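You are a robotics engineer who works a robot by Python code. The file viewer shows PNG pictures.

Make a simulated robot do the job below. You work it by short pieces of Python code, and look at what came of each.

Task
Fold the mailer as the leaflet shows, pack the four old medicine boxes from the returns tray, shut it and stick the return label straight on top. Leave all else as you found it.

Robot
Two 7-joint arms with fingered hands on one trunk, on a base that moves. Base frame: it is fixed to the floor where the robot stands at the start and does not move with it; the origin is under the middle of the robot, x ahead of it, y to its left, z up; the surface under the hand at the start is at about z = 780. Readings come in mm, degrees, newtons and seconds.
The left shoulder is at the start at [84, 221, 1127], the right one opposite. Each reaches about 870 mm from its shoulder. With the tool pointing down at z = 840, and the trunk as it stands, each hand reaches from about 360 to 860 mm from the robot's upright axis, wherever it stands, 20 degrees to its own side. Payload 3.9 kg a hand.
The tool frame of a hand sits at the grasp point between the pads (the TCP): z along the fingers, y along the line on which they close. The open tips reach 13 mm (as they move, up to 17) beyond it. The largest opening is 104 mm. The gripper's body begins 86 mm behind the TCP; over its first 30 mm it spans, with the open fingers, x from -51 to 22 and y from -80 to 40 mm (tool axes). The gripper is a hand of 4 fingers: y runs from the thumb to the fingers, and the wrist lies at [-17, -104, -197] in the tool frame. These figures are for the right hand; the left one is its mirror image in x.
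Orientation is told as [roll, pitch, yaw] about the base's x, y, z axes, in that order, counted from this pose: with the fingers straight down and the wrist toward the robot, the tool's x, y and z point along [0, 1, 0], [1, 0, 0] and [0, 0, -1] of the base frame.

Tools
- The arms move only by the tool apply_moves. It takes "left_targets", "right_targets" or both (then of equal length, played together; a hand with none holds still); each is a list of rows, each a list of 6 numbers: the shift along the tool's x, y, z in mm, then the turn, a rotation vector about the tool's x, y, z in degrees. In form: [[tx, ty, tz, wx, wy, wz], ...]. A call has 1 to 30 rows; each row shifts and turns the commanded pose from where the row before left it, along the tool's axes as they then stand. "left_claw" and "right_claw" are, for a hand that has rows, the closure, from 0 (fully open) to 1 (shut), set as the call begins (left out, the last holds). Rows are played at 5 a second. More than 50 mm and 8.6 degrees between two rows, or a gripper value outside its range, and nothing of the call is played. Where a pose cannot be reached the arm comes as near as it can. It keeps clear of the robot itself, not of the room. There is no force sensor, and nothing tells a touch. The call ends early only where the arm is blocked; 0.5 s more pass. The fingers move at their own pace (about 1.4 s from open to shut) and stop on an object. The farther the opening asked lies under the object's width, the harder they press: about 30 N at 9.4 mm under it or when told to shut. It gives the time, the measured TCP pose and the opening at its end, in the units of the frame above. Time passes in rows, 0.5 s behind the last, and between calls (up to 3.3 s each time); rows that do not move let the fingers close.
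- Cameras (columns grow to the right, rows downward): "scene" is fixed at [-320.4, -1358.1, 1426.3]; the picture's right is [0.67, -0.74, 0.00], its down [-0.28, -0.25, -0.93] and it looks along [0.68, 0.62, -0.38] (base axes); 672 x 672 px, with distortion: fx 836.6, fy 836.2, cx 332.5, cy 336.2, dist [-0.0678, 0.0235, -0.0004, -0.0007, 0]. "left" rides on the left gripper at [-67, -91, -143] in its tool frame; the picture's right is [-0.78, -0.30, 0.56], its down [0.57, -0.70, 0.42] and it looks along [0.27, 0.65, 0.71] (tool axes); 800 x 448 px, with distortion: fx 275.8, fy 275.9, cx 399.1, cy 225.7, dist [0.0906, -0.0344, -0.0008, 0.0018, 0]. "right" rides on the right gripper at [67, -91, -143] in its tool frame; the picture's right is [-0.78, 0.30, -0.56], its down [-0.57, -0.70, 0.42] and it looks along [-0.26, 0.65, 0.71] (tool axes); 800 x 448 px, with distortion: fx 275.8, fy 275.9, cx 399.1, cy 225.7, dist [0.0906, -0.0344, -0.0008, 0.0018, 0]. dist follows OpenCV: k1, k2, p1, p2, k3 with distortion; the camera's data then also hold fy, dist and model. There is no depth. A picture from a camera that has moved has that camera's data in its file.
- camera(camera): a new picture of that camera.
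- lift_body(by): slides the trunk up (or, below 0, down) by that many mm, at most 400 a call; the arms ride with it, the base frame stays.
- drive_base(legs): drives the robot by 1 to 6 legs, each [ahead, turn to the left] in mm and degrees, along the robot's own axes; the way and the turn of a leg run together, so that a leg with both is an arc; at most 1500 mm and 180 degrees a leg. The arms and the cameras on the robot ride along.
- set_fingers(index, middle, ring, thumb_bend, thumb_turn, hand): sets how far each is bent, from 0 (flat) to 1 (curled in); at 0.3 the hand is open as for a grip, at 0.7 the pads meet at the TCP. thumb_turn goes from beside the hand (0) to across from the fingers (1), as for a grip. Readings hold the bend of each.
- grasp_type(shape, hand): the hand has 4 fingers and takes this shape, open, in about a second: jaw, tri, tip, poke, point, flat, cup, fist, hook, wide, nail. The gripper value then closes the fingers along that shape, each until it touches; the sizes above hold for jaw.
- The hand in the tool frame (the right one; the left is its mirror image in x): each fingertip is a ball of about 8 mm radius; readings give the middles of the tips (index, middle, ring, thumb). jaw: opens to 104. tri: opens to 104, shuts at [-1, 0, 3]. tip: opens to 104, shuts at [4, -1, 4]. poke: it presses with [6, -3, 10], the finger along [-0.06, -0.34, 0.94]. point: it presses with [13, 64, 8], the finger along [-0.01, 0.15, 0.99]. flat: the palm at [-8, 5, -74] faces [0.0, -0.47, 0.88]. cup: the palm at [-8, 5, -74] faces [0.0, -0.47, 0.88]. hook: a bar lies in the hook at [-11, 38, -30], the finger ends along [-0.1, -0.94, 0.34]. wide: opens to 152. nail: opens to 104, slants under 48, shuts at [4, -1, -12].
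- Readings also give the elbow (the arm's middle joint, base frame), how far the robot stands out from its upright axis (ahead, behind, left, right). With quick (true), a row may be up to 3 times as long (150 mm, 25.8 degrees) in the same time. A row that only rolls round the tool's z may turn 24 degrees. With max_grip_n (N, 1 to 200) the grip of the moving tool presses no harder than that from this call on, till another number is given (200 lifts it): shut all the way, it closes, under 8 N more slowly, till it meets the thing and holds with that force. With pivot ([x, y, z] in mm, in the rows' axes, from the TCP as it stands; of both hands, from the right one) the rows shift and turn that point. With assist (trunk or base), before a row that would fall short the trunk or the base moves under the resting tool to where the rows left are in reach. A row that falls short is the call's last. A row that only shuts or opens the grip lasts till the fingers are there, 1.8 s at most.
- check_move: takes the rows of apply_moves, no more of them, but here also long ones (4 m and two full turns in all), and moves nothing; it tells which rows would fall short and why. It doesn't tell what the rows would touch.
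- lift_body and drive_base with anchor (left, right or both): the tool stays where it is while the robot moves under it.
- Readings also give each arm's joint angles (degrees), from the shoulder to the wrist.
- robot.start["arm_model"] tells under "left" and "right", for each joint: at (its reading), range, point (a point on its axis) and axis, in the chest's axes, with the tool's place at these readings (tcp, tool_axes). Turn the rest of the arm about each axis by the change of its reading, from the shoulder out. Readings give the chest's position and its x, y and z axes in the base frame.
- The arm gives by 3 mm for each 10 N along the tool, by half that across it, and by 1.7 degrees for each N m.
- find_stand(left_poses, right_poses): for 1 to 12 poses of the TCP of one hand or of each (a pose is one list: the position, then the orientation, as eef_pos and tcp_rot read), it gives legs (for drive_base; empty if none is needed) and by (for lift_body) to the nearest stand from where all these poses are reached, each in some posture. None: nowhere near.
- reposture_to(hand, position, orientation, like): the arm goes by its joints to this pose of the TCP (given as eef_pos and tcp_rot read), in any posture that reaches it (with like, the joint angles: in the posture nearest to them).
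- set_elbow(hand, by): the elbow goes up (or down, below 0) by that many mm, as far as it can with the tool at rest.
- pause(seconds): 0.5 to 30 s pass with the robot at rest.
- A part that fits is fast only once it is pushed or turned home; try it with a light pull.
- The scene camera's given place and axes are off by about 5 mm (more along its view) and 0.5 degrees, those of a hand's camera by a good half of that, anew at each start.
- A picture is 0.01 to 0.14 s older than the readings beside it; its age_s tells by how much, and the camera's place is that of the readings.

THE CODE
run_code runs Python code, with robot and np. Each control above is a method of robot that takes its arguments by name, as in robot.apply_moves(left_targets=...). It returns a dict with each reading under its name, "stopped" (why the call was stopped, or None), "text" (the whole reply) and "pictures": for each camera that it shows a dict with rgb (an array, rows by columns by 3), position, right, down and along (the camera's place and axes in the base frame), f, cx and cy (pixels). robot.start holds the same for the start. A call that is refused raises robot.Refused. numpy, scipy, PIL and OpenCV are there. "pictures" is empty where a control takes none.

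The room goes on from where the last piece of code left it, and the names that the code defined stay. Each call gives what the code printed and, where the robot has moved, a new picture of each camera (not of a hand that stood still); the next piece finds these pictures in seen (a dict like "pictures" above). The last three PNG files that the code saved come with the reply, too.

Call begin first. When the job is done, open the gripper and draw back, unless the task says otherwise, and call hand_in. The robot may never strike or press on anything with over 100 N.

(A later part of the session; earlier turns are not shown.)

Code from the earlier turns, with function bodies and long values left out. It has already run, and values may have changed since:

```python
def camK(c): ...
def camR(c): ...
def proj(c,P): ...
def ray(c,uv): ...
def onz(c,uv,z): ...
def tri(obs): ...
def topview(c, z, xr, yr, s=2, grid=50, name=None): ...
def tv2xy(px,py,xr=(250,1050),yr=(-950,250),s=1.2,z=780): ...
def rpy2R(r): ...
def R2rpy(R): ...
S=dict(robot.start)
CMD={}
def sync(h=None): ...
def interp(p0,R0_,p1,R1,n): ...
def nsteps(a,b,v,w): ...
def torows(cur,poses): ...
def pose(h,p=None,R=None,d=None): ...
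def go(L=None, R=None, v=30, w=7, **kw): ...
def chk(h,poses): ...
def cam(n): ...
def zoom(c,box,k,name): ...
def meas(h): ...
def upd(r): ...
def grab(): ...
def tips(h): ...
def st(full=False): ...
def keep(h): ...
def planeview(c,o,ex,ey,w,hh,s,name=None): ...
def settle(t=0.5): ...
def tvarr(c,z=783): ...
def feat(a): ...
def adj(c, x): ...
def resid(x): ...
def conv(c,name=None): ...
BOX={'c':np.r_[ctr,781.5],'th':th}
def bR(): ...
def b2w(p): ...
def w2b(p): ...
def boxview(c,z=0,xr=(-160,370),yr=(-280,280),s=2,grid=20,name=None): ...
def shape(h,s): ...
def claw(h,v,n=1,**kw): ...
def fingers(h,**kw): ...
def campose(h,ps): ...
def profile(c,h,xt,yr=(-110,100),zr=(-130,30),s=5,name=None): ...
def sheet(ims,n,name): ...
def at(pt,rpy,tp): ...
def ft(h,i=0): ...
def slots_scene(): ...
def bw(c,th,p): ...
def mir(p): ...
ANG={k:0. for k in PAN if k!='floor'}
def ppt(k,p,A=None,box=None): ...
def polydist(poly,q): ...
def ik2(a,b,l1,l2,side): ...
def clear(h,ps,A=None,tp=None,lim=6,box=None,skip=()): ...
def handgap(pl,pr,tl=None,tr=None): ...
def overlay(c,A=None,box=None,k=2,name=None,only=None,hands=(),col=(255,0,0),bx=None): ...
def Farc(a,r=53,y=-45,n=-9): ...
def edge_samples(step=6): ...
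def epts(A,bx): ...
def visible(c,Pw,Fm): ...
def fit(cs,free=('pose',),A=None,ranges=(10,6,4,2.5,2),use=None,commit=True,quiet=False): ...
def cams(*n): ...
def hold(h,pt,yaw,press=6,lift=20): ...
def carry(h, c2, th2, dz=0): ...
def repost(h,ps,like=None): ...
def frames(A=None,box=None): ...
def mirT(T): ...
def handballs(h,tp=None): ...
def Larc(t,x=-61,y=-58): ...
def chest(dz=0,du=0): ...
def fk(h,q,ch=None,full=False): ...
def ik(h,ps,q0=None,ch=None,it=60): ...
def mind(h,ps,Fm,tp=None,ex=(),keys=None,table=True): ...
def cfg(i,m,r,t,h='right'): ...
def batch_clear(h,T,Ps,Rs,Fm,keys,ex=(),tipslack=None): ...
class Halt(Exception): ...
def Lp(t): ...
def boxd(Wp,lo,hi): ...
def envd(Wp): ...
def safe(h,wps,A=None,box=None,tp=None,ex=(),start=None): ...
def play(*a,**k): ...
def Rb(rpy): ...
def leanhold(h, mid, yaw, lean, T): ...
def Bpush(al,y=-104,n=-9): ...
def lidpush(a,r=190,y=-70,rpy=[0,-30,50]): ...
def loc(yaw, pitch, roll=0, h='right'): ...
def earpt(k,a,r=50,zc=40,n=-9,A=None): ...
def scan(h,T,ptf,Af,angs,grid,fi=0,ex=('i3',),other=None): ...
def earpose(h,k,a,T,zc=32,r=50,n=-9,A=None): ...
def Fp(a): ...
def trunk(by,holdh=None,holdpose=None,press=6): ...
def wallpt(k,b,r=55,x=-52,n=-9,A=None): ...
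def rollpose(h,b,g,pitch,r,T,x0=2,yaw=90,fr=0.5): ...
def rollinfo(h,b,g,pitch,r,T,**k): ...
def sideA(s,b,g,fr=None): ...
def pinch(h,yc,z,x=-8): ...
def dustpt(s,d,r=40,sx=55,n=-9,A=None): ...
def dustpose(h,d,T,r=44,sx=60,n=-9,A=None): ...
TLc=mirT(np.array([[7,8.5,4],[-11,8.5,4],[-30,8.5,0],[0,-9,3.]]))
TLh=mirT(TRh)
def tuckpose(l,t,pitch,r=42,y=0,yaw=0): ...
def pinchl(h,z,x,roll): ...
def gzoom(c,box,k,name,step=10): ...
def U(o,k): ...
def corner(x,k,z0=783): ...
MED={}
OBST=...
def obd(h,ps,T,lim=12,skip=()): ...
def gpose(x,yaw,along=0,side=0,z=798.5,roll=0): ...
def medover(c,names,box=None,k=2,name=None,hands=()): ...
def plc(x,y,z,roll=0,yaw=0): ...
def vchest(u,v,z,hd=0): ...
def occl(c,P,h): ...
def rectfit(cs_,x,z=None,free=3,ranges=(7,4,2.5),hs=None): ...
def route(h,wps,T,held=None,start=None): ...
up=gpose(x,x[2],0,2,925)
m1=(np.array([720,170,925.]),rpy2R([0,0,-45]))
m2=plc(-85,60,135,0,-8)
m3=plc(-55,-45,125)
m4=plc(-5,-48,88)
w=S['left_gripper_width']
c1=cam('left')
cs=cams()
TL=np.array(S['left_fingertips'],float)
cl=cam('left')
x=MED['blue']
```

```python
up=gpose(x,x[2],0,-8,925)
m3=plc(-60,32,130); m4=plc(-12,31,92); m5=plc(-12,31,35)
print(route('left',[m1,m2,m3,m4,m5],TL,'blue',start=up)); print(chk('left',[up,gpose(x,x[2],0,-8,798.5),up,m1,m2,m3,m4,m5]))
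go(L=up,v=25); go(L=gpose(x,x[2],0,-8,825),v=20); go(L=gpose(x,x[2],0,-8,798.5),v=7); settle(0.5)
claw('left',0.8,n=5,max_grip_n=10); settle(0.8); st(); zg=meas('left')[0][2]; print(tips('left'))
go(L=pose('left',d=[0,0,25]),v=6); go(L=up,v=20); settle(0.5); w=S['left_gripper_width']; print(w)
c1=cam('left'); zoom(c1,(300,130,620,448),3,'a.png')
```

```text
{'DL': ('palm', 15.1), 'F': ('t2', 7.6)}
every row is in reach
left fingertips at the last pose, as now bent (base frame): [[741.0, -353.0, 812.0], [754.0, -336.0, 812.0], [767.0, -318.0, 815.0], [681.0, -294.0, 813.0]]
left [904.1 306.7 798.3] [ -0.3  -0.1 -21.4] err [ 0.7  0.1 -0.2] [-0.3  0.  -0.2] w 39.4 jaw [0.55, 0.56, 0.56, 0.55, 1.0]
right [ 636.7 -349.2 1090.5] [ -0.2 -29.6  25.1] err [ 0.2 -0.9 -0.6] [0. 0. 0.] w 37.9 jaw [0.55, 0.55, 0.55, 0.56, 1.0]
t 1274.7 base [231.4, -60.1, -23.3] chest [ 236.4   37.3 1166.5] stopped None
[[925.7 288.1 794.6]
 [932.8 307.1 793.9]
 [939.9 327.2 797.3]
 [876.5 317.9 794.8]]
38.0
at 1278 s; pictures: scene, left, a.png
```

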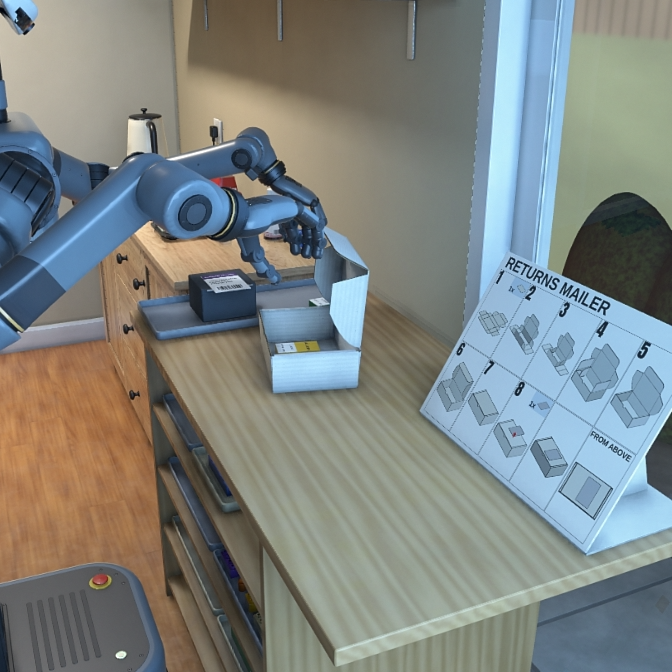

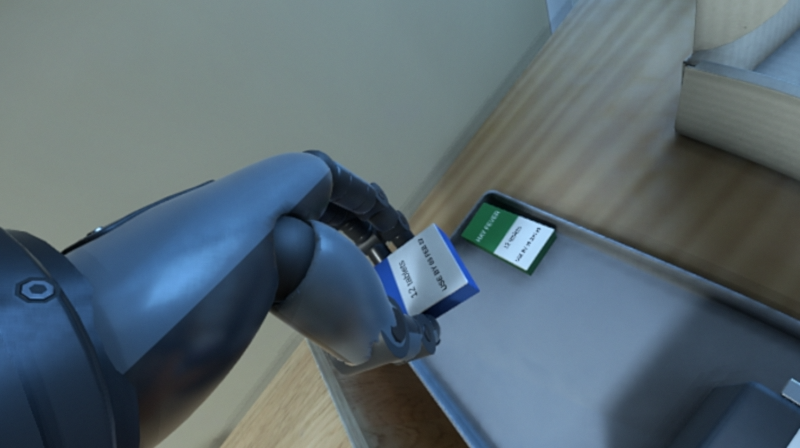

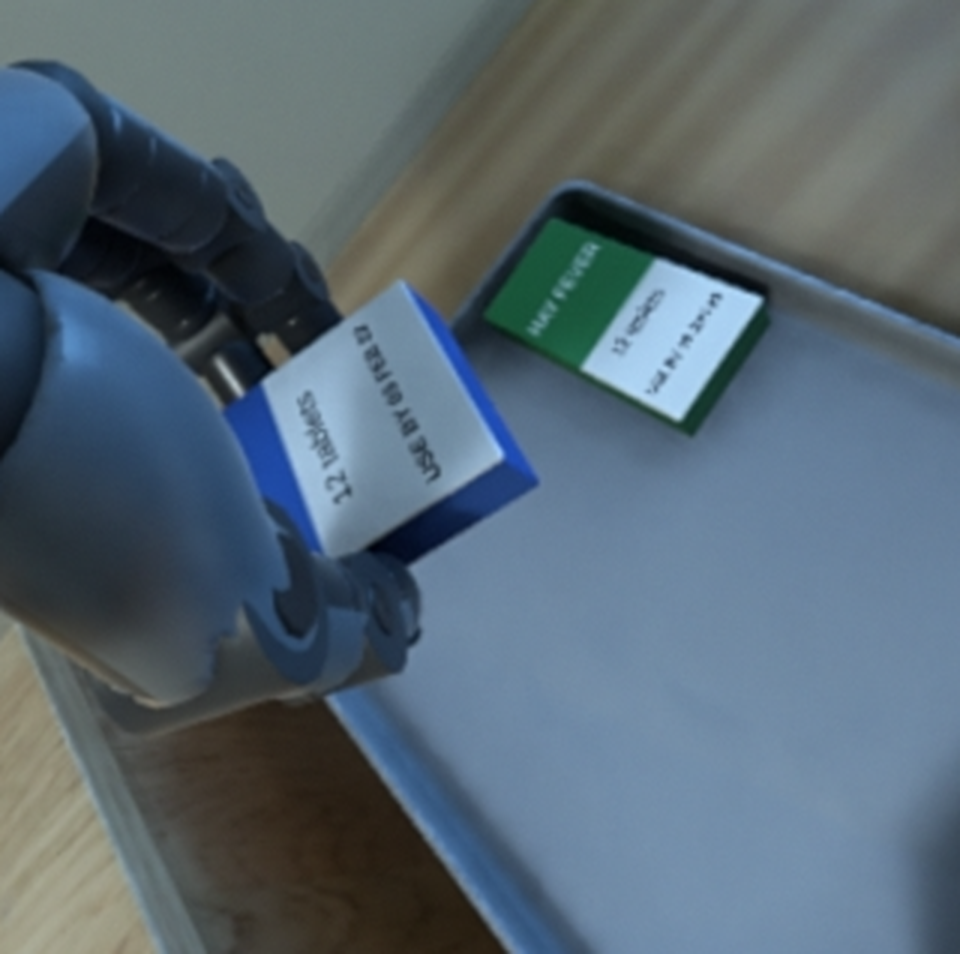

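```python
import inspect
print(MED); print(BOX, ANG)
st()
r=go(L=[m1,m2,m3,m4],v=25,w=6)
st()
```

```text
{'green': array([939.5, 224.5,   4.4,  76.9,  45. ,  16.1, 783.5]), 'blue': array([906.3, 314. , -21.2,  44.6,  84.3,  17.1, 783.7])}
{'c': array([786.7, -32.5, 781.5]), 'th': np.float64(-13.267915577860684)} {'F': np.float64(87.69657395238399), 'B': np.float64(88.29085913521565), 'lid': np.float64(-4.598337361982221), 'T': np.float64(65.62804901601613), 'eFL': np.float64(94.12851093195447), 'eBL': np.float64(93.44557606105589), 'DL': np.float64(103.0583088074982), 'SL': 88.0, 'PL': 90.0, 'IL': 91.0, 'eFR': np.float64(88.65526587173842), 'eBR': np.float64(93.88303264884894), 'DR': np.float64(100.23759059605588), 'SR': 89.0, 'PR': 90.0, 'IR': 91.0}
left [902.9 305.7 926.4] [ -0.3  -0.1 -21.4] err [-0.5 -0.9  1.4] [-0.3  0.  -0.2] w 38.0 jaw [0.55, 0.55, 0.56, 0.55, 1.0]
right [ 636.6 -349.4 1090.4] [ -0.2 -29.6  25.1] err [ 0.1 -1.  -0.7] [0. 0. 0.] w 37.9 jaw [0.55, 0.55, 0.55, 0.56, 1.0]
t 1278.3 base [231.4, -60.1, -23.3] chest [ 236.4   37.3 1166.5] stopped None
left [783.1   0.6 873. ] [ -0.3   0.4 -13.3] err [ 1.   0.1 -0.5] [-0.2  0.5 -0. ] w 37.8 jaw [0.55, 0.55, 0.55, 0.55, 1.0]
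right [ 636.7 -349.3 1090.4] [ -0.2 -29.6  25.1] err [ 0.2 -1.  -0.7] [0. 0. 0.] w 37.9 jaw [0.55, 0.55, 0.55, 0.56, 1.0]
t 1282.7 base [231.4, -60.1, -23.3] chest [ 236.5   37.2 1166.3] stopped None
at 1283 s; pictures: scene, left
```

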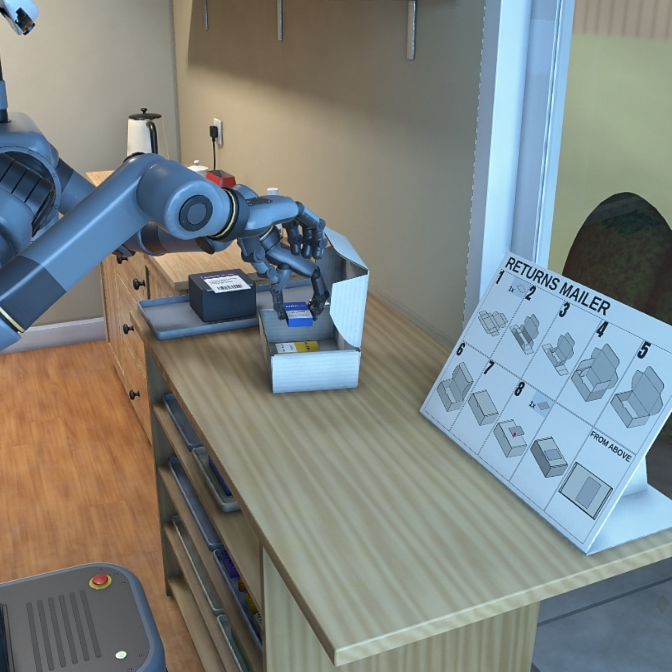

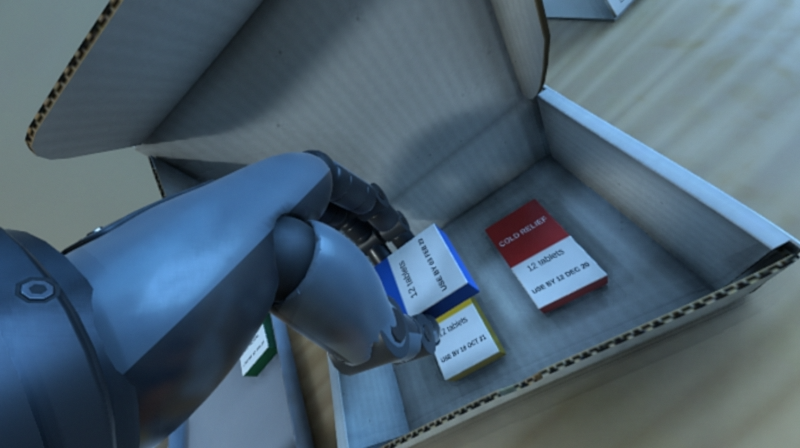

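```python
m5=plc(-12,31,34)
print(chk('left',[m5]))
r=go(L=[plc(-12,31,55)],v=15,w=5)
r=go(L=[m5],v=7,w=5)
st()
print(w2b(meas['left'][0]) if isinstance(meas,dict) else None)
```

```text
every row is in reach
left fingertips at the last pose, as now bent (base frame): [[730.0, -342.0, 811.0], [742.0, -326.0, 811.0], [755.0, -310.0, 814.0], [690.0, -301.0, 812.0]]
left [782.9  -1.9 815. ] [ -0.3   0.1 -13.4] err [ 0.8 -2.4 -0.5] [-0.3  0.2 -0.1] w 37.8 jaw [0.55, 0.55, 0.55, 0.55, 1.0]
right [ 636.4 -349.3 1090.6] [ -0.2 -29.6  25.1] err [-0.1 -1.  -0.5] [0. 0. 0.] w 37.9 jaw [0.55, 0.55, 0.55, 0.56, 1.0]
t 1284.6 base [231.4, -60.1, -23.3] chest [ 235.3   39.1 1165.2] stopped None
None
at 1285 s; pictures: scene, left
```

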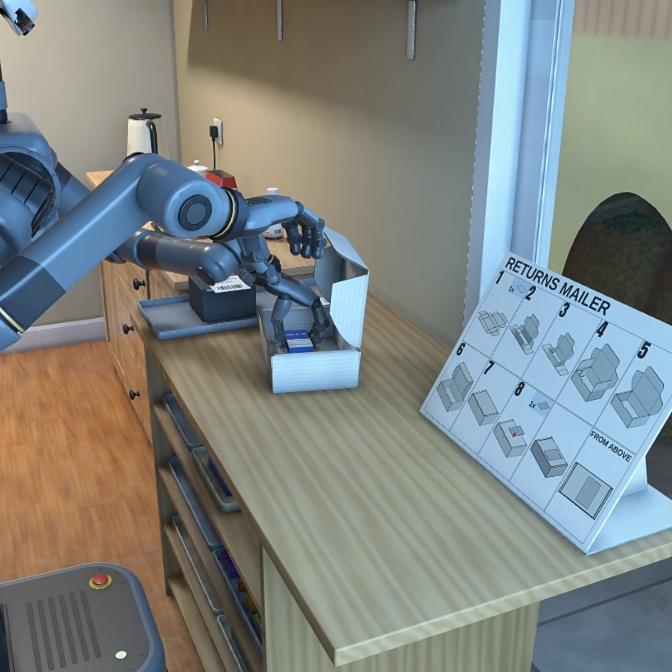

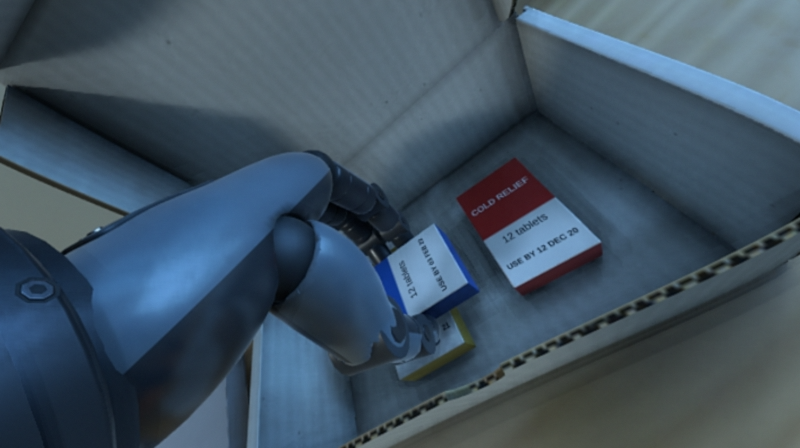

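```python
cs=cams()
cl=cs[1]
for nm,px,z in [('blue tr',(436,224),817.5),('blue br',(476,285),817.5),('blue bl?',(410,315),817.5),('yel r',(471,341),800.5),('yel l',(402,377),800.5),('red',(517,157),800.5),('red',(457,198),800.5),('red',(516,287),800.5),('red',(602,243),800.5)]:
    print(nm, np.round(w2b(onz(cl,px,z)),1))
```

```text
blue tr [[ 9.1 -5.  36. ]]
blue br [[-36.9  -8.1  36. ]]
blue bl? [[-32.4  32.2  36. ]]
yel r [[-53.8  11.9  19. ]]
yel l [[-53.1  57.9  19. ]]
red [[ 29.2 -67.2  19. ]]
red [[ 30.3 -22.9  19. ]]
red [[-41.2 -22.5  19. ]]
red [[-42.2 -65.5  19. ]]
at 1285 s; pictures: none, as the robot has not moved
```

```python
claw('left',0.47,n=4)
st()
r=go(L=[plc(-12,30,60)],v=10,w=5)
r=go(L=[plc(-20,30,95),plc(-55,32,125)],v=15,w=5)
del MED['blue']
st()
```

```text
left [783.3  -1.1 813.7] [ -0.3   0.2 -13.4] err [ 1.2 -1.6 -1.8] [-0.2  0.3 -0.1] w 56.6 jaw [0.49, 0.49, 0.49, 0.48, 1.0]
right [ 636.6 -349.4 1090.5] [ -0.2 -29.6  25.1] err [ 0.1 -1.  -0.6] [0. 0. 0.] w 37.9 jaw [0.55, 0.55, 0.55, 0.56, 1.0]
t 1286.5 base [231.4, -60.1, -23.3] chest [ 235.6   39.  1165.2] stopped None
left [741.4  10.5 907. ] [  0.    0.  -13.3] err [ 1.  -0.8  0.5] [ 0.  0. -0.] w 55.1 jaw [0.49, 0.49, 0.49, 0.49, 1.0]
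right [ 636.3 -348.9 1090.2] [ -0.2 -29.6  25.1] err [-0.2 -0.6 -0.9] [0. 0. 0.] w 37.9 jaw [0.55, 0.55, 0.55, 0.56, 1.0]
t 1289.4 base [231.4, -60.1, -23.3] chest [ 236.2   39.4 1166.2] stopped None
at 1289 s; pictures: scene, left
```

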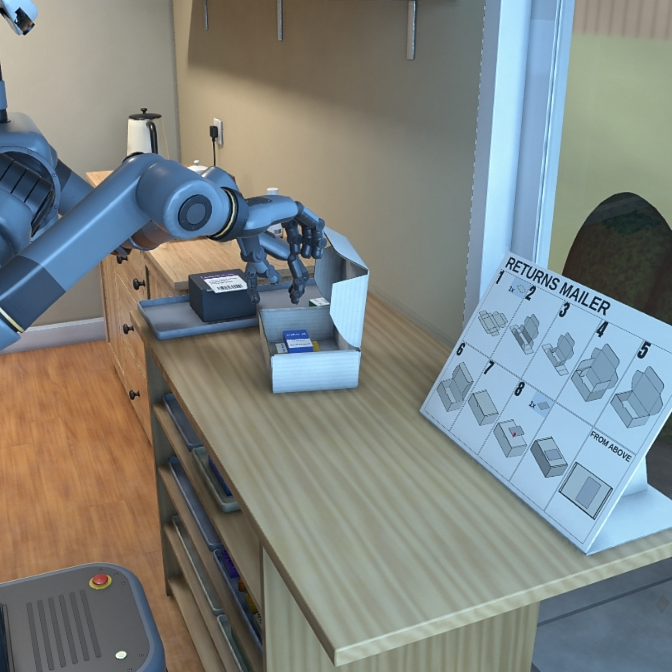

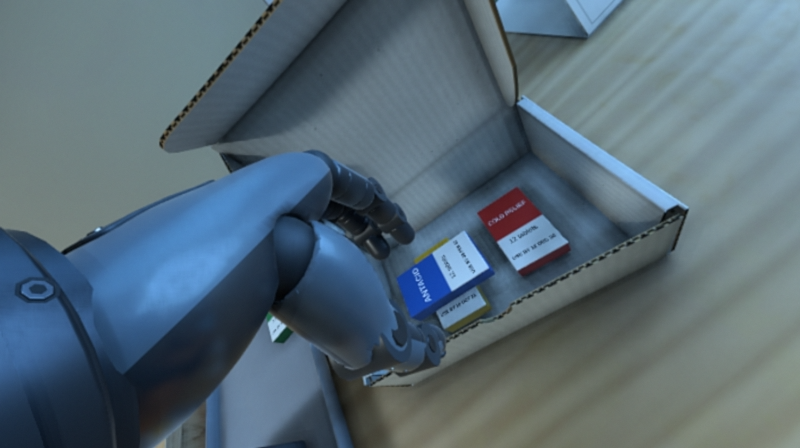

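```python
print(OBST)
look=(np.array([850,290,915.]),rpy2R([0,0,-55]))
print(chk('left',[m2,m1,look]))
for p in [m2,m1,look]: print(obd('left',p,TLh))
```

```text
{'disp': ([655, 237, 780], [772, 346, 861]), 'label': ([675, 204, 856], [755, 320, 863]), 'rimL': ([546, 374, 780], [985, 385, 801]), 'rimR': ([546, 183, 780], [985, 192, 801]), 'rimF': ([545, 183, 780], [552, 385, 801]), 'rimB': ([978, 183, 780], [986, 385, 801]), 'trayfloor': ([546, 183, 770], [985, 385, 783]), 'side': ([540, 400, 0], [1100, 1500, 852]), 'wall': ([1050, -2000, 0], [1300, 2000, 3000])}
every row is in reach
left fingertips at the last pose, as now bent (base frame): [[891.0, -118.0, 910.0], [911.0, -114.0, 911.0], [933.0, -110.0, 913.0], [887.0, -46.0, 911.0]]
{}
{}
{}
at 1289 s; pictures: scene
```

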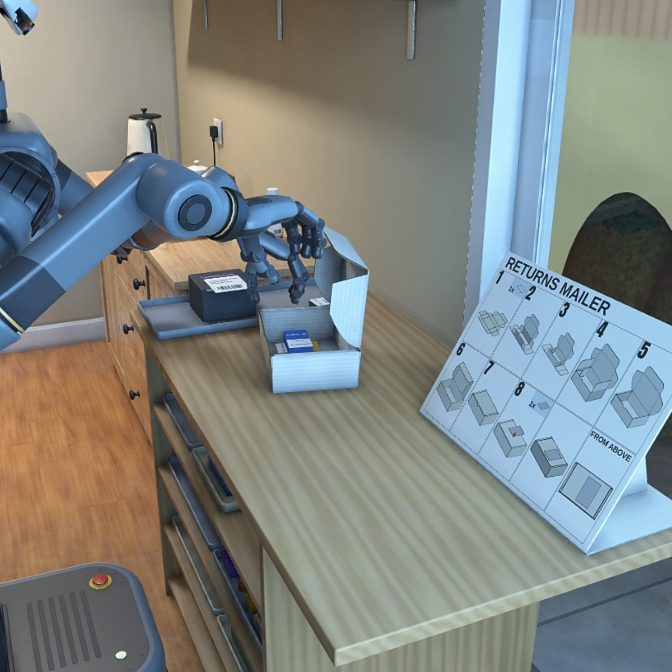

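```python
look=(np.array([900,275,880.]),rpy2R([0,0,-60]))
mid=(np.array([830,260,925.]),rpy2R([0,0,-50]))
print(route('left',[m2,m1,mid,look],TLh))
print(chk('left',[m2,m1,mid,look]))
for z in (880,830,798):
  for yaw in (-85.4,-60,-30,4.4):
    p=(np.array([930,225,z*1.]),rpy2R([0,0,yaw]))
    print(z,yaw,chk('left',[p]) if 0 else '', obd('left',p,TLh,skip=('green',)), mind('left',p,frames(),TLh))
```

```text
{'DL': ('r1', 36.8)}
every row is in reach
left fingertips at the last pose, as now bent (base frame): [[927.0, -152.0, 875.0], [948.0, -149.0, 876.0], [970.0, -147.0, 878.0], [930.0, -80.0, 876.0]]
880 -85.4  {} (87.0, 'table', 'i3')
880 -60  {} (87.0, 'table', 'i3')
880 -30  {} (87.0, 'table', 'i3')
880 4.4  {} (79.2, 'T', 'cam')
830 -85.4  {} (37.0, 'table', 'i3')
830 -60  {} (37.0, 'table', 'i3')
830 -30  {} (37.0, 'table', 'i3')
830 4.4  {} (37.0, 'table', 'i3')
798 -85.4  {'rimR': ('m3', -8.5), 'rimB': ('r3', 4.8), 'trayfloor': ('i3', 2.0)} (5.0, 'table', 'i3')
798 -60  {'rimR': ('m2', -6.2), 'rimB': ('r3', -5.1), 'trayfloor': ('i3', 2.0)} (5.0, 'table', 'i3')
798 -30  {'rimR': ('i2', 0.7), 'rimB': ('r3', -5.7), 'trayfloor': ('i3', 2.0)} (5.0, 'table', 'i3')
798 4.4  {'rimB': ('m2', -1.3), 'trayfloor': ('i3', 2.0)} (5.0, 'table', 'i3')
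at 1289 s; pictures: scene
```

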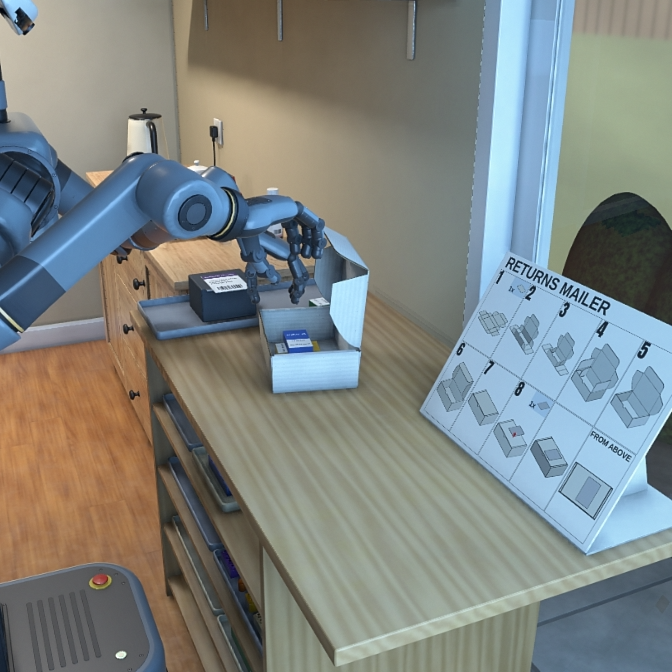

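```python
r=go(L=[m2,m1,mid,look],v=28,w=6)
st()
cl=cam('left')
medover(cl,['green'],box=(250,100,700,448),k=2.5,name='g1.png')
```

```text
left [901.8 274.4 880.9] [ -0.1  -0.1 -60. ] err [ 1.8 -0.6  0.9] [-0.1  0.  -0. ] w 55.1 jaw [0.49, 0.49, 0.49, 0.49, 1.0]
right [ 636.6 -349.  1090.2] [ -0.2 -29.6  25.1] err [ 0.1 -0.6 -0.9] [0. 0. 0.] w 37.9 jaw [0.55, 0.55, 0.55, 0.56, 1.0]
t 1294.0 base [231.4, -60.1, -23.3] chest [ 236.4   39.2 1166.2] stopped None
at 1294 s; pictures: scene, left, g1.png
```

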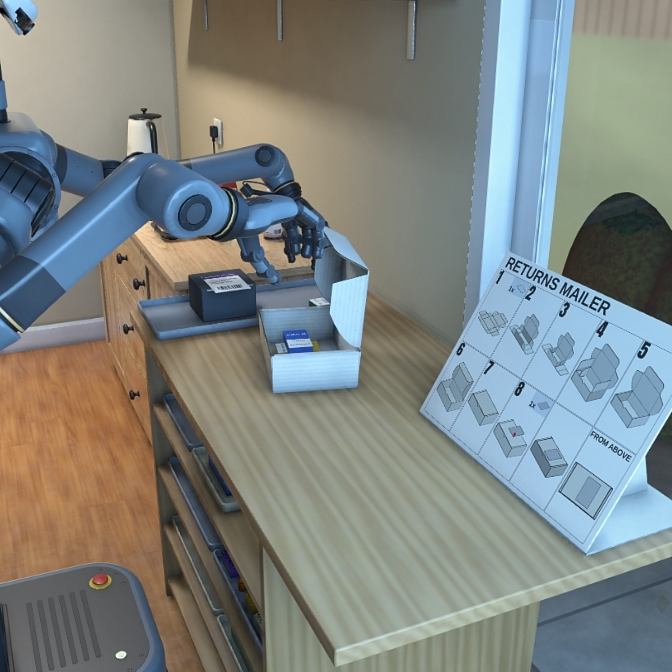

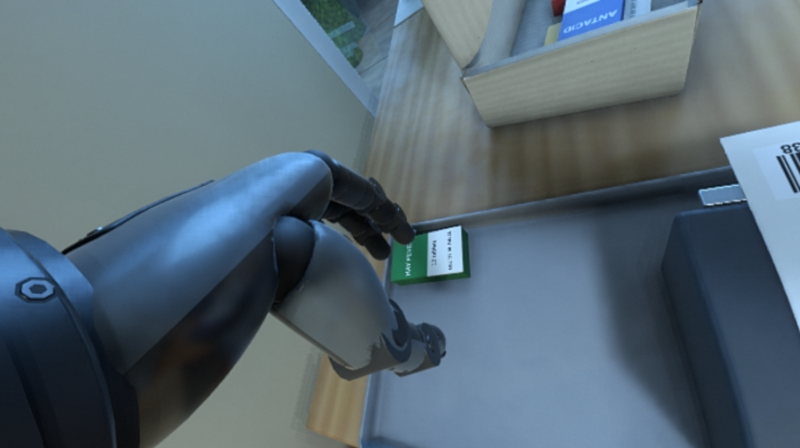

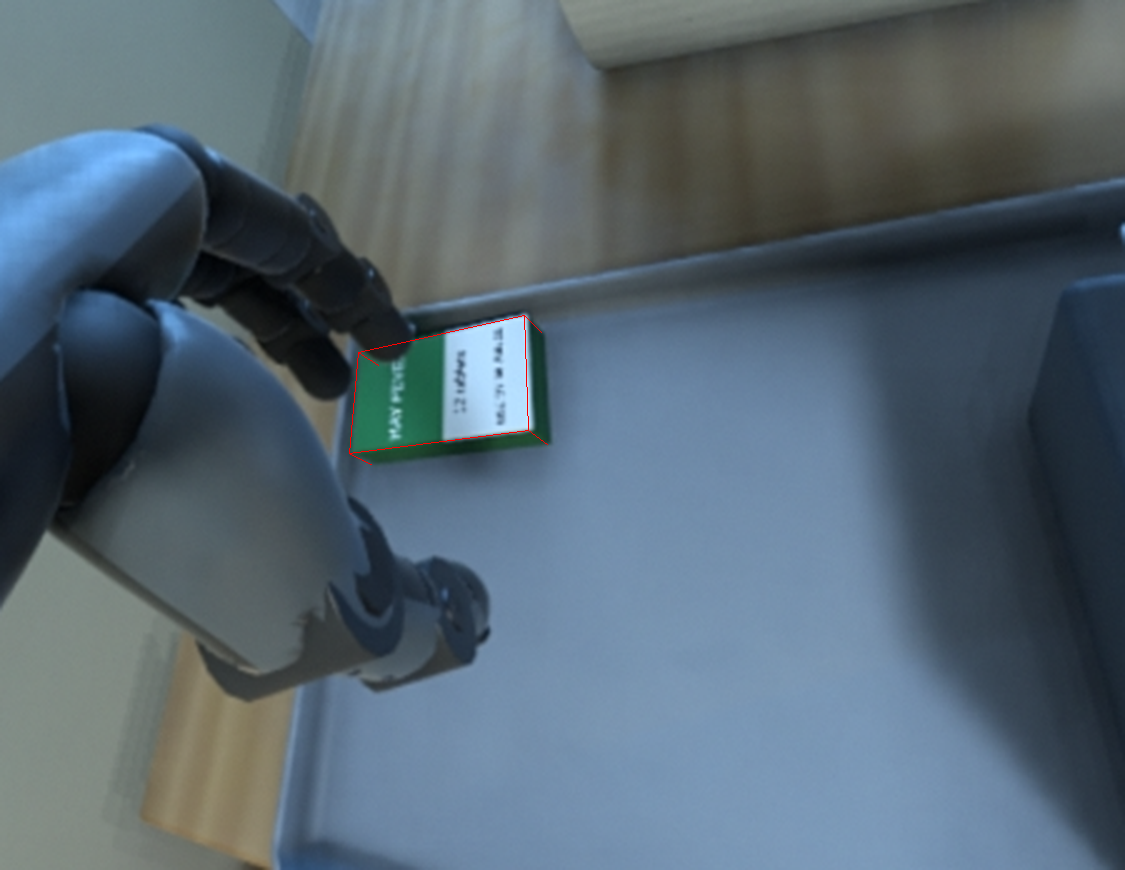

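```python
print(TLc.round(1))
for u,v,z,yaw in [(932,228,809,-60),(932,228,809,-85),(895,275,809,-60),(895,275,798,-85),(895,275,798,-70),(895,275,798,-60)]:
    p=(np.array([u,v,z*1.]),rpy2R([0,0,yaw]))
    s=chk('left',[p])
    print(u,v,z,yaw,s, obd('left',p,TLc,skip=('trayfloor',)))
```

```text
[[-7.   8.5  4. ]
 [11.   8.5  4. ]
 [30.   8.5  0. ]
 [-0.  -9.   3. ]]
932 228 809 -60 every row is in reach
left fingertips at the last pose, as now bent (base frame): [[937.0, -208.0, 805.0], [958.0, -205.0, 805.0], [980.0, -203.0, 807.0], [940.0, -136.0, 805.0]] {'rimB': ('r3', 8.9), 'green': ('i3', -2.6)}
932 228 809 -85 every row is in reach
left fingertips at the last pose, as now bent (base frame): [[923.0, -202.0, 805.0], [943.0, -208.0, 806.0], [964.0, -216.0, 808.0], [955.0, -138.0, 805.0]] {'rimR': ('m2', 9.4), 'rimB': ('r3', 9.3), 'green': ('i3', -2.6)}
895 275 809 -60 every row is in reach
left fingertips at the last pose, as now bent (base frame): [[923.0, -150.0, 804.0], [944.0, -147.0, 805.0], [966.0, -145.0, 807.0], [925.0, -78.0, 805.0]] {'green': ('m2', 11.1)}
895 275 798 -85 every row is in reach
left fingertips at the last pose, as now bent (base frame): [[908.0, -144.0, 793.0], [928.0, -151.0, 794.0], [949.0, -158.0, 796.0], [941.0, -80.0, 794.0]] {'green': ('m2', -0.9)}
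895 275 798 -70 every row is in reach
left fingertips at the last pose, as now bent (base frame): [[917.0, -148.0, 793.0], [938.0, -150.0, 794.0], [960.0, -151.0, 796.0], [932.0, -78.0, 794.0]] {'green': ('m2', 2.3)}
895 275 798 -60 every row is in reach
left fingertips at the last pose, as now bent (base frame): [[923.0, -150.0, 793.0], [944.0, -148.0, 794.0], [966.0, -145.0, 796.0], [925.0, -78.0, 794.0]] {'green': ('m2', 5.2)}
at 1294 s; pictures: scene
```

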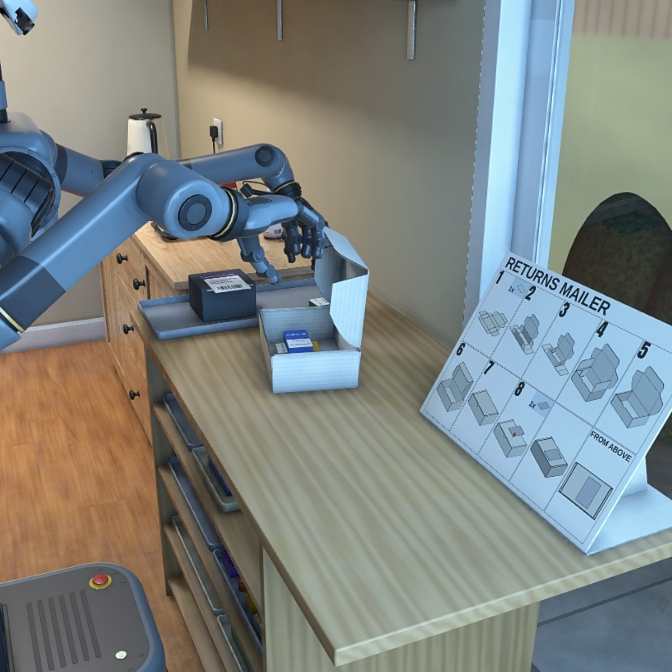

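```python
Rg=rpy2R([0,0,-80])
go(L=(np.array([933,226,835.]),Rg),v=20,w=6,left_claw=0.9)
settle() if 0 else claw('left',0.9,n=3)
print(tips('left').round(1))
go(L=(np.array([933,226,815.]),Rg),v=8,w=6); st(); print(tips('left').round(1))
go(L=(np.array([933,226,809.5]),Rg),v=3,w=6); st(); print(tips('left').round(1))
go(L=(np.array([923,241,809.5]),Rg),v=4,w=6); st(); print(tips('left').round(1))
cl=cam('left'); medover(cl,['green'],box=(250,100,700,448),k=2.5,name='g1.png')
```

```text
[[928.3 210.2 832.2]
 [947.1 215.1 833.9]
 [967.  217.  836.6]
 [931.6 238.8 833.2]]
left [933.2 223.4 815.3] [ -0.1   0.1 -80. ] err [ 0.2 -2.6  0.3] [0.1 0.1 0. ] w 8.5 jaw [0.66, 0.67, 0.66, 0.67, 1.0]
right [ 636.6 -349.9 1090.5] [ -0.2 -29.6  25.1] err [ 0.1 -1.6 -0.6] [0. 0. 0.] w 37.9 jaw [0.55, 0.55, 0.55, 0.56, 1.0]
t 1297.2 base [231.4, -60.1, -23.3] chest [ 236.7   38.8 1166.6] stopped None
[[927.6 208.3 811. ]
 [946.4 213.1 812.7]
 [966.4 215.  815.4]
 [930.9 236.9 812. ]]
left [933.5 224.2 814.9] [  0.    0.2 -80. ] err [ 0.5 -1.8  5.4] [ 0.2  0.  -0. ] w 12.1 jaw [0.66, 0.67, 0.66, 0.65, 1.0]
right [ 635.8 -349.9 1089.1] [ -0.2 -29.6  25.1] err [-0.7 -1.5 -2. ] [0. 0. 0.] w 37.9 jaw [0.55, 0.55, 0.55, 0.56, 1.0]
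t 1298.2 base [231.4, -60.1, -23.3] chest [ 235.4   38.3 1166.3] stopped None
[[928.  209.1 810.6]
 [946.7 213.9 812.3]
 [966.7 215.8 815.1]
 [930.6 238.2 811.4]]
left [924.2 239.  814.7] [  0.2  -0.3 -79.8] err [ 1.2 -2.   5.2] [-0.3 -0.2  0.2] w 7.9 jaw [0.67, 0.66, 0.66, 0.67, 1.0]
right [ 635.9 -349.7 1089.2] [ -0.2 -29.6  25.1] err [-0.6 -1.4 -1.9] [0. 0. 0.] w 37.9 jaw [0.55, 0.55, 0.55, 0.56, 1.0]
t 1299.6 base [231.4, -60.1, -23.3] chest [ 235.4   38.5 1166.3] stopped None
[[918.6 226.1 810.3]
 [937.7 227.3 810.9]
 [957.4 230.7 815.1]
 [921.3 253.  811.1]]
at 1300 s; pictures: scene, left, g1.png
```

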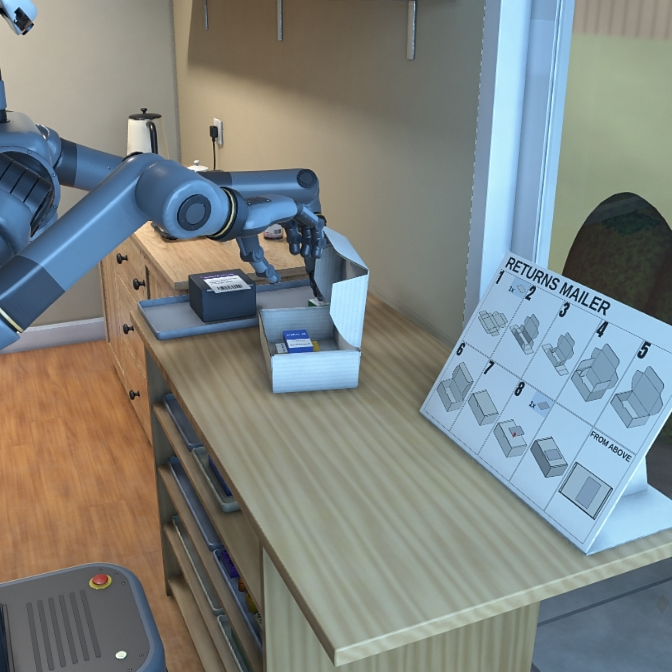

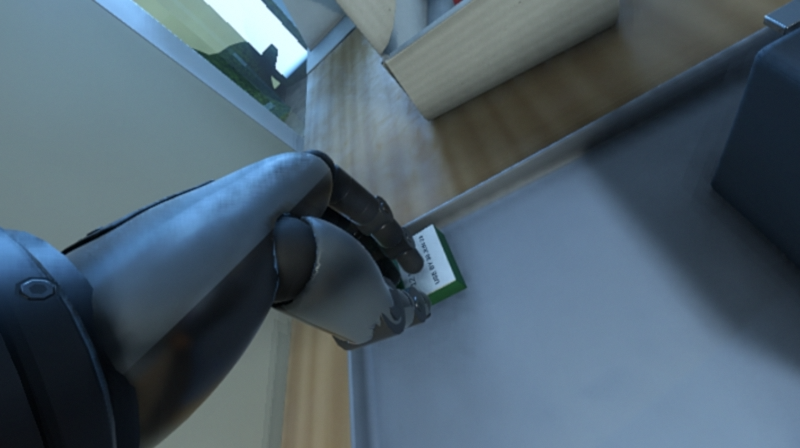

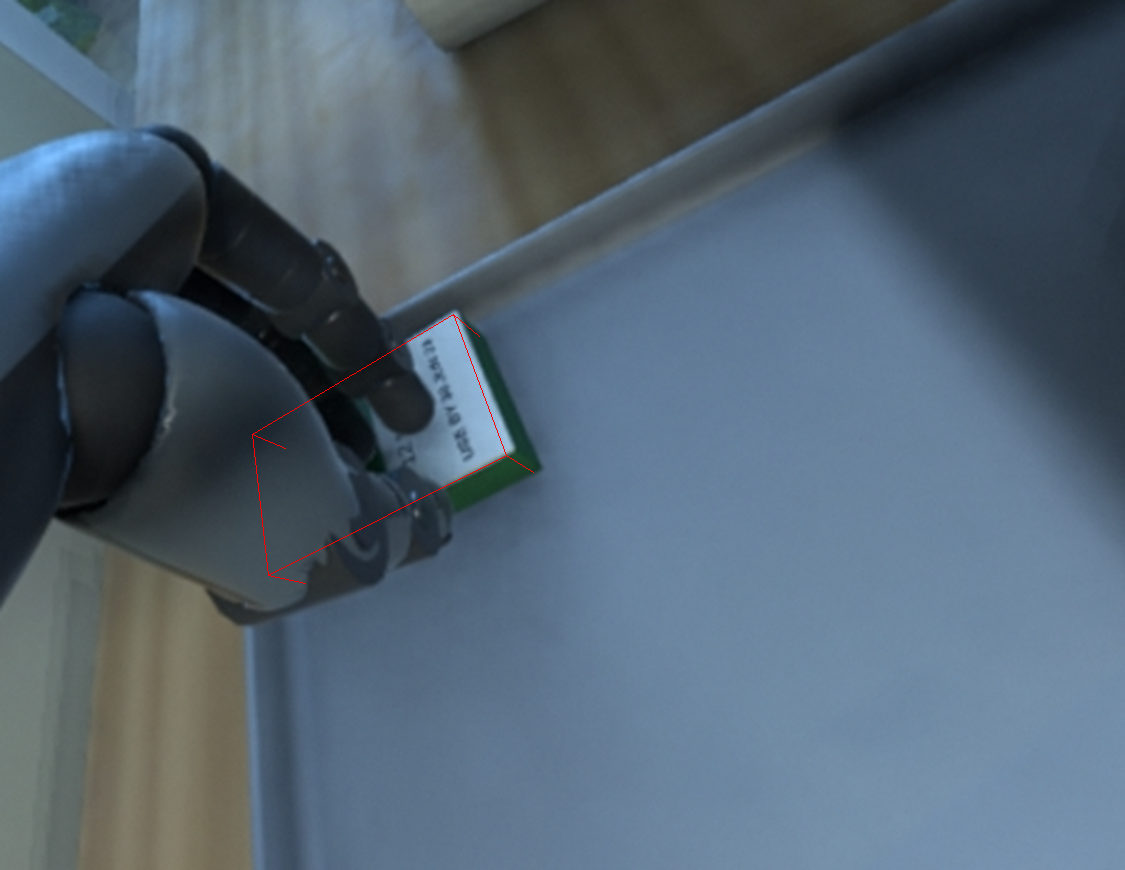

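```python
go(L=(np.array([923,241,835.]),Rg),v=10,w=6)
go(L=(np.array([975,240,850.]),rpy2R([0,0,-70])),v=15,w=6,left_claw=0.3); claw('left',0.3,n=2); st()
cl=cam('left'); x=rectfit([cl],MED['green'])
medover(cl,['green'],box=(350,100,750,400),k=3,name='g1.png')
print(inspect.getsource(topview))
```

```text
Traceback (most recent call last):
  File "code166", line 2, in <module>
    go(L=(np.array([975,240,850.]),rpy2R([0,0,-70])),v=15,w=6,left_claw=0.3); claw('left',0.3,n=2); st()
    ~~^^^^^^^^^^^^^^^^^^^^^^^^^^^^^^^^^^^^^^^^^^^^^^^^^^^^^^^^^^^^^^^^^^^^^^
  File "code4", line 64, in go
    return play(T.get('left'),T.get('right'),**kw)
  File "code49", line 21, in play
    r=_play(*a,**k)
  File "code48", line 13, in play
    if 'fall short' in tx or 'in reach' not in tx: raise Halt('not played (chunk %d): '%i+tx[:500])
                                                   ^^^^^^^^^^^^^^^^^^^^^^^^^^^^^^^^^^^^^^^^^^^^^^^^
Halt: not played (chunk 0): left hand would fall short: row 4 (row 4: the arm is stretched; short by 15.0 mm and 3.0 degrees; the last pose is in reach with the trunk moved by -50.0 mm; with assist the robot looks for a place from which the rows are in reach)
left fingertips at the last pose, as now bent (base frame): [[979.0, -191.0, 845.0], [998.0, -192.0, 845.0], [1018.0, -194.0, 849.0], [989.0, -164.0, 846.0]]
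at 1301 s; pictures: scene, left
```

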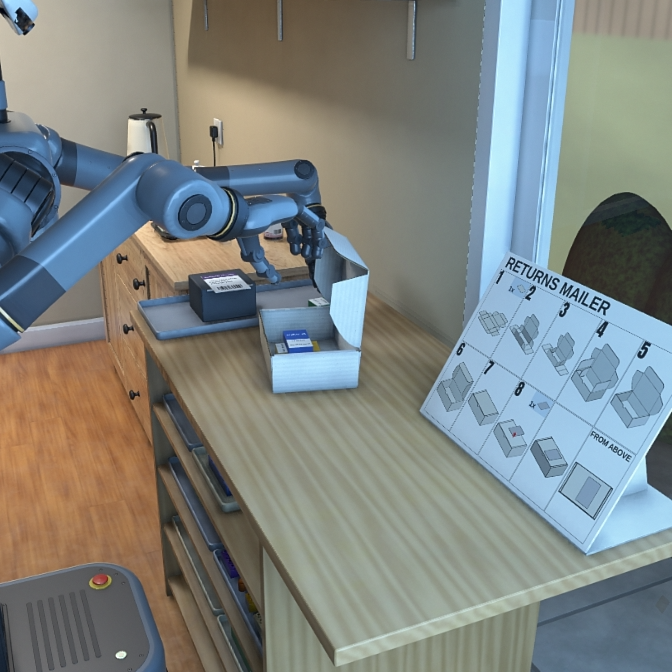

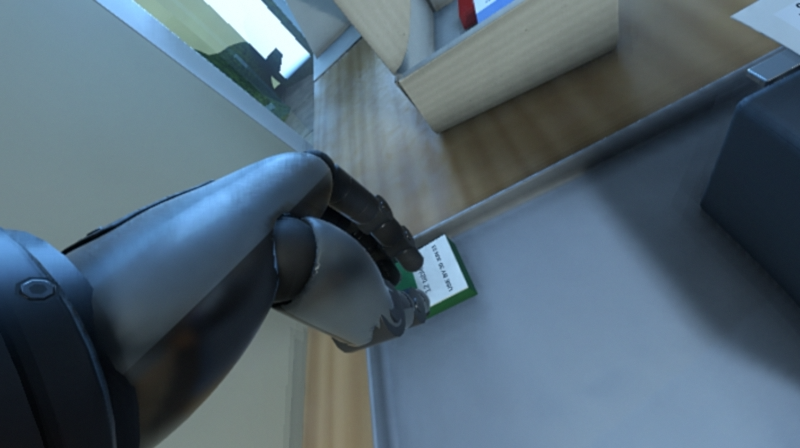

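```python
p=(np.array([925,235,850.]),rpy2R([0,0,-25]))
print(route('left',[p],TL))
go(L=p,v=15,w=6,left_claw=0.1); claw('left',0.1,n=2); st()
cl=cam('left'); print(cl['position'])
medover(cl,['green'],box=(300,100,600,350),k=4,name='g1.png')
```

```text
{'rimR': ('i3', 23.2), 'rimB': ('r3', 28.3), 'green': ('m3', 23.1)}
left [925.9 234.6 848.8] [ -0.2   0.1 -24.9] err [ 0.9 -0.4 -1.2] [-0.1  0.2  0.1] w 92.5 jaw [0.33, 0.34, 0.34, 0.36, 0.98]
right [ 636.  -348.4 1090.5] [ -0.2 -29.6  25.1] err [-0.5 -0.1 -0.6] [0. 0. 0.] w 37.9 jaw [0.55, 0.55, 0.55, 0.56, 1.0]
t 1303.5 base [231.4, -60.1, -23.3] chest [ 235.8   38.2 1162.3] stopped None
[822.7 211.2 986.3]
at 1304 s; pictures: scene, left, g1.png
```

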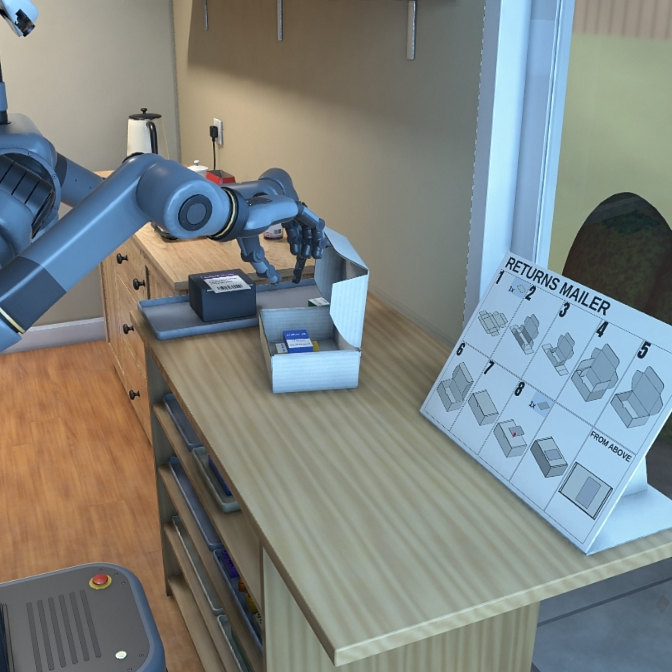

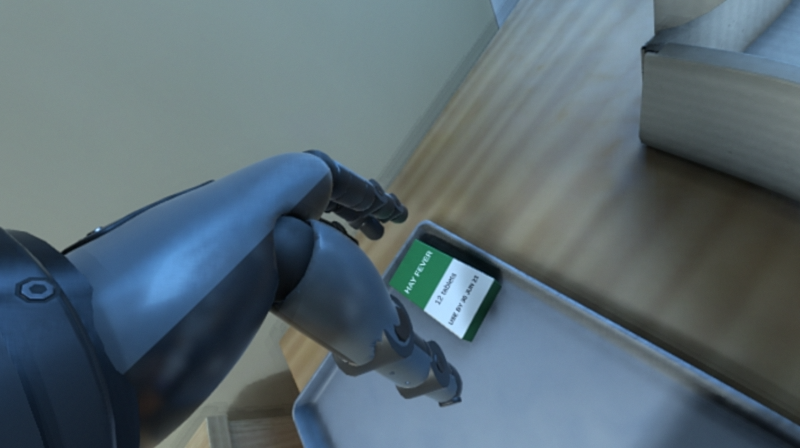

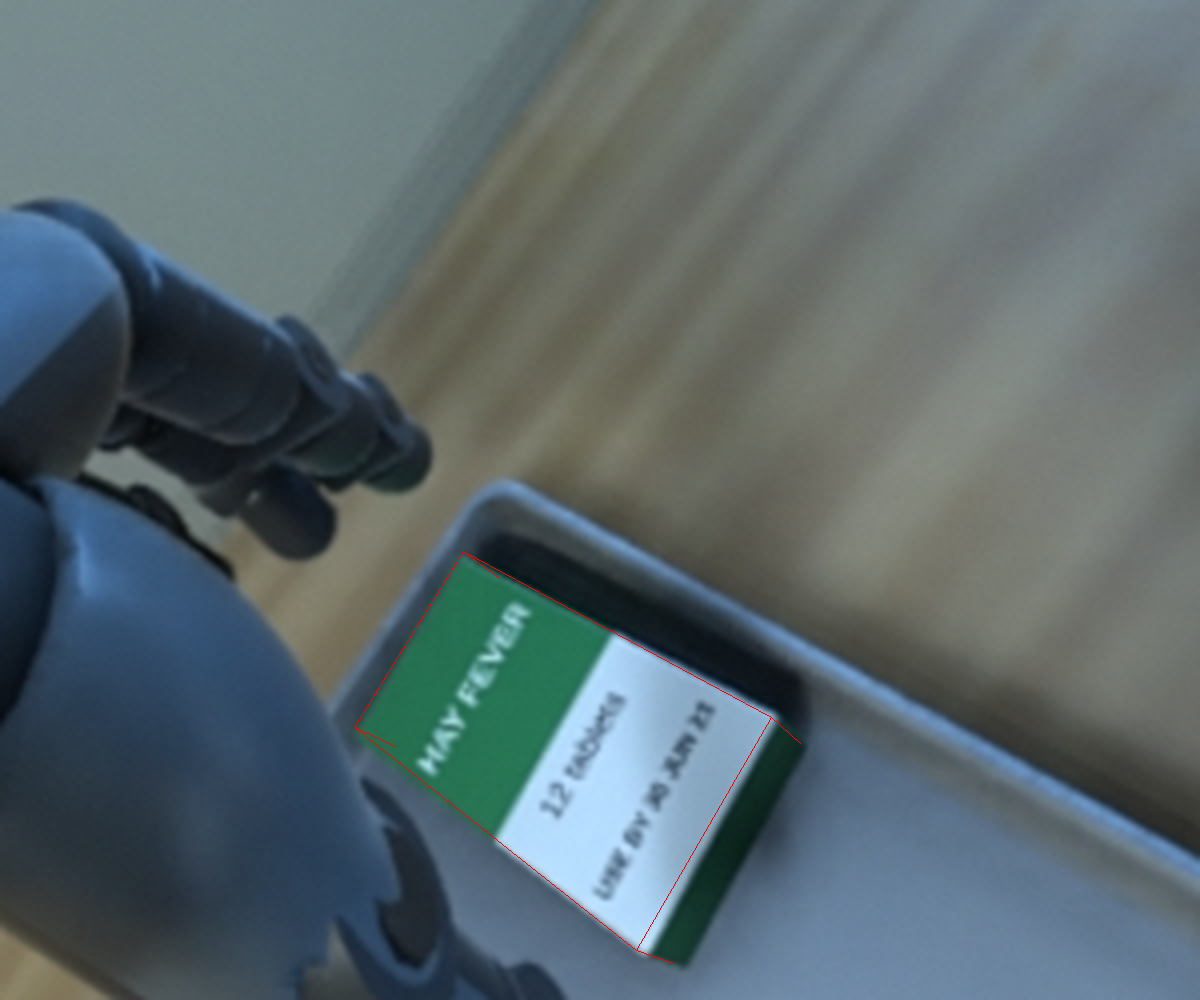

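```python
x=rectfit([cl],MED['green']); 
topview(cl,800,(870,1000),(160,270),s=7,grid=10,name='g2.png')
```

```text
rect [938.1 224.6   5.6  76.9  45.   16.1 783.5] n 48 med 0.42
at 1304 s; pictures: g2.png
```

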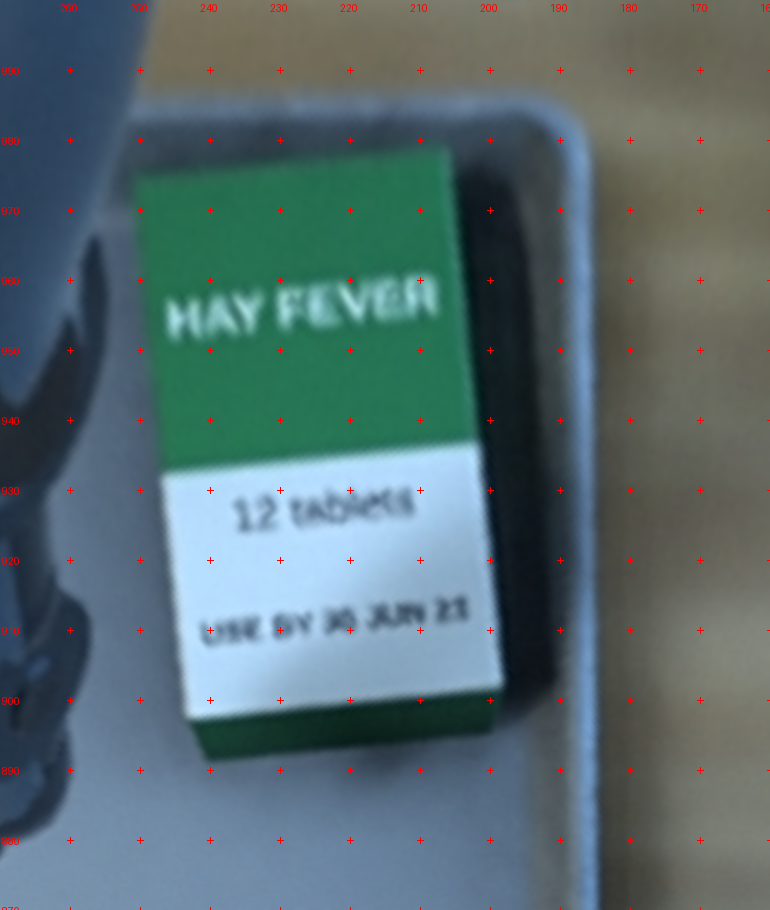

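```python
MED['green']=x
Rg=rpy2R([0,0,-86])
go(L=(np.array([925,240,840.]),Rg),v=15,w=7,left_claw=0.3); claw('left',0.3,n=3); st()
tp=tips('left'); pm,Rm=meas('left'); Tg=(tp-pm)@Rm; print(Tg.round(1))
def fingp(u,v,z): # middle tip position -> pose
    return (np.array([u,v,z*1.])-Rg@Tg[1],Rg)
go(L=fingp(941,196.5,820),v=10); st(); print(tips('left').round(1))
go(L=fingp(941,196.5,805),v=4); st(); print(tips('left').round(1))
cl=cam('left'); medover(cl,['green'],box=(300,100,600,350),k=3,name='g1.png')
```

```text
left [926.  239.  840.6] [ -0.1  -0.1 -85.9] err [ 1.  -1.   0.6] [-0.1  0.1  0.1] w 71.6 jaw [0.42, 0.42, 0.42, 0.43, 0.99]
right [ 636.1 -348.4 1090.4] [ -0.2 -29.6  25.1] err [-0.4 -0.1 -0.7] [0. 0. 0.] w 37.9 jaw [0.55, 0.55, 0.55, 0.56, 1.0]
t 1306.7 base [231.4, -60.1, -23.3] chest [ 235.9   38.1 1162.3] stopped None
[[-11.8  44.    4. ]
 [ 10.9  43.9   3.9]
 [ 32.7  44.2   0.9]
 [  1.  -45.3   3.7]]
left [926.1 238.1 823. ] [ -0.1  -0.1 -85.9] err [-0.9 -1.5 -0.9] [-0.1  0.1  0.1] w 71.6 jaw [0.42, 0.42, 0.42, 0.43, 0.99]
right [ 635.9 -348.3 1090.5] [ -0.2 -29.6  25.1] err [-0.6  0.1 -0.6] [0. 0. 0.] w 37.9 jaw [0.55, 0.55, 0.55, 0.56, 1.0]
t 1307.7 base [231.4, -60.1, -23.3] chest [ 235.8   38.4 1162.3] stopped None
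[[917.5 193.3 819.1]
 [940.1 195.1 819.2]
 [961.9 196.3 822.1]
 [923.9 283.3 819.2]]
left [926.1 240.3 808.3] [ -0.2  -0.3 -85.9] err [-0.9  0.7 -0.6] [-0.3  0.2  0.1] w 71.5 jaw [0.42, 0.42, 0.42, 0.43, 0.99]
right [ 635.9 -348.  1090.5] [ -0.2 -29.6  25.1] err [-0.6  0.3 -0.6] [0. 0. 0.] w 37.9 jaw [0.55, 0.55, 0.55, 0.56, 1.0]
t 1308.9 base [231.4, -60.1, -23.3] chest [ 236.    38.8 1165.7] stopped None
[[918.2 196.4 804.7]
 [940.1 197.2 804.6]
 [961.9 198.5 807.5]
 [923.9 285.5 804.4]]
at 1309 s; pictures: scene, left, g1.png
```

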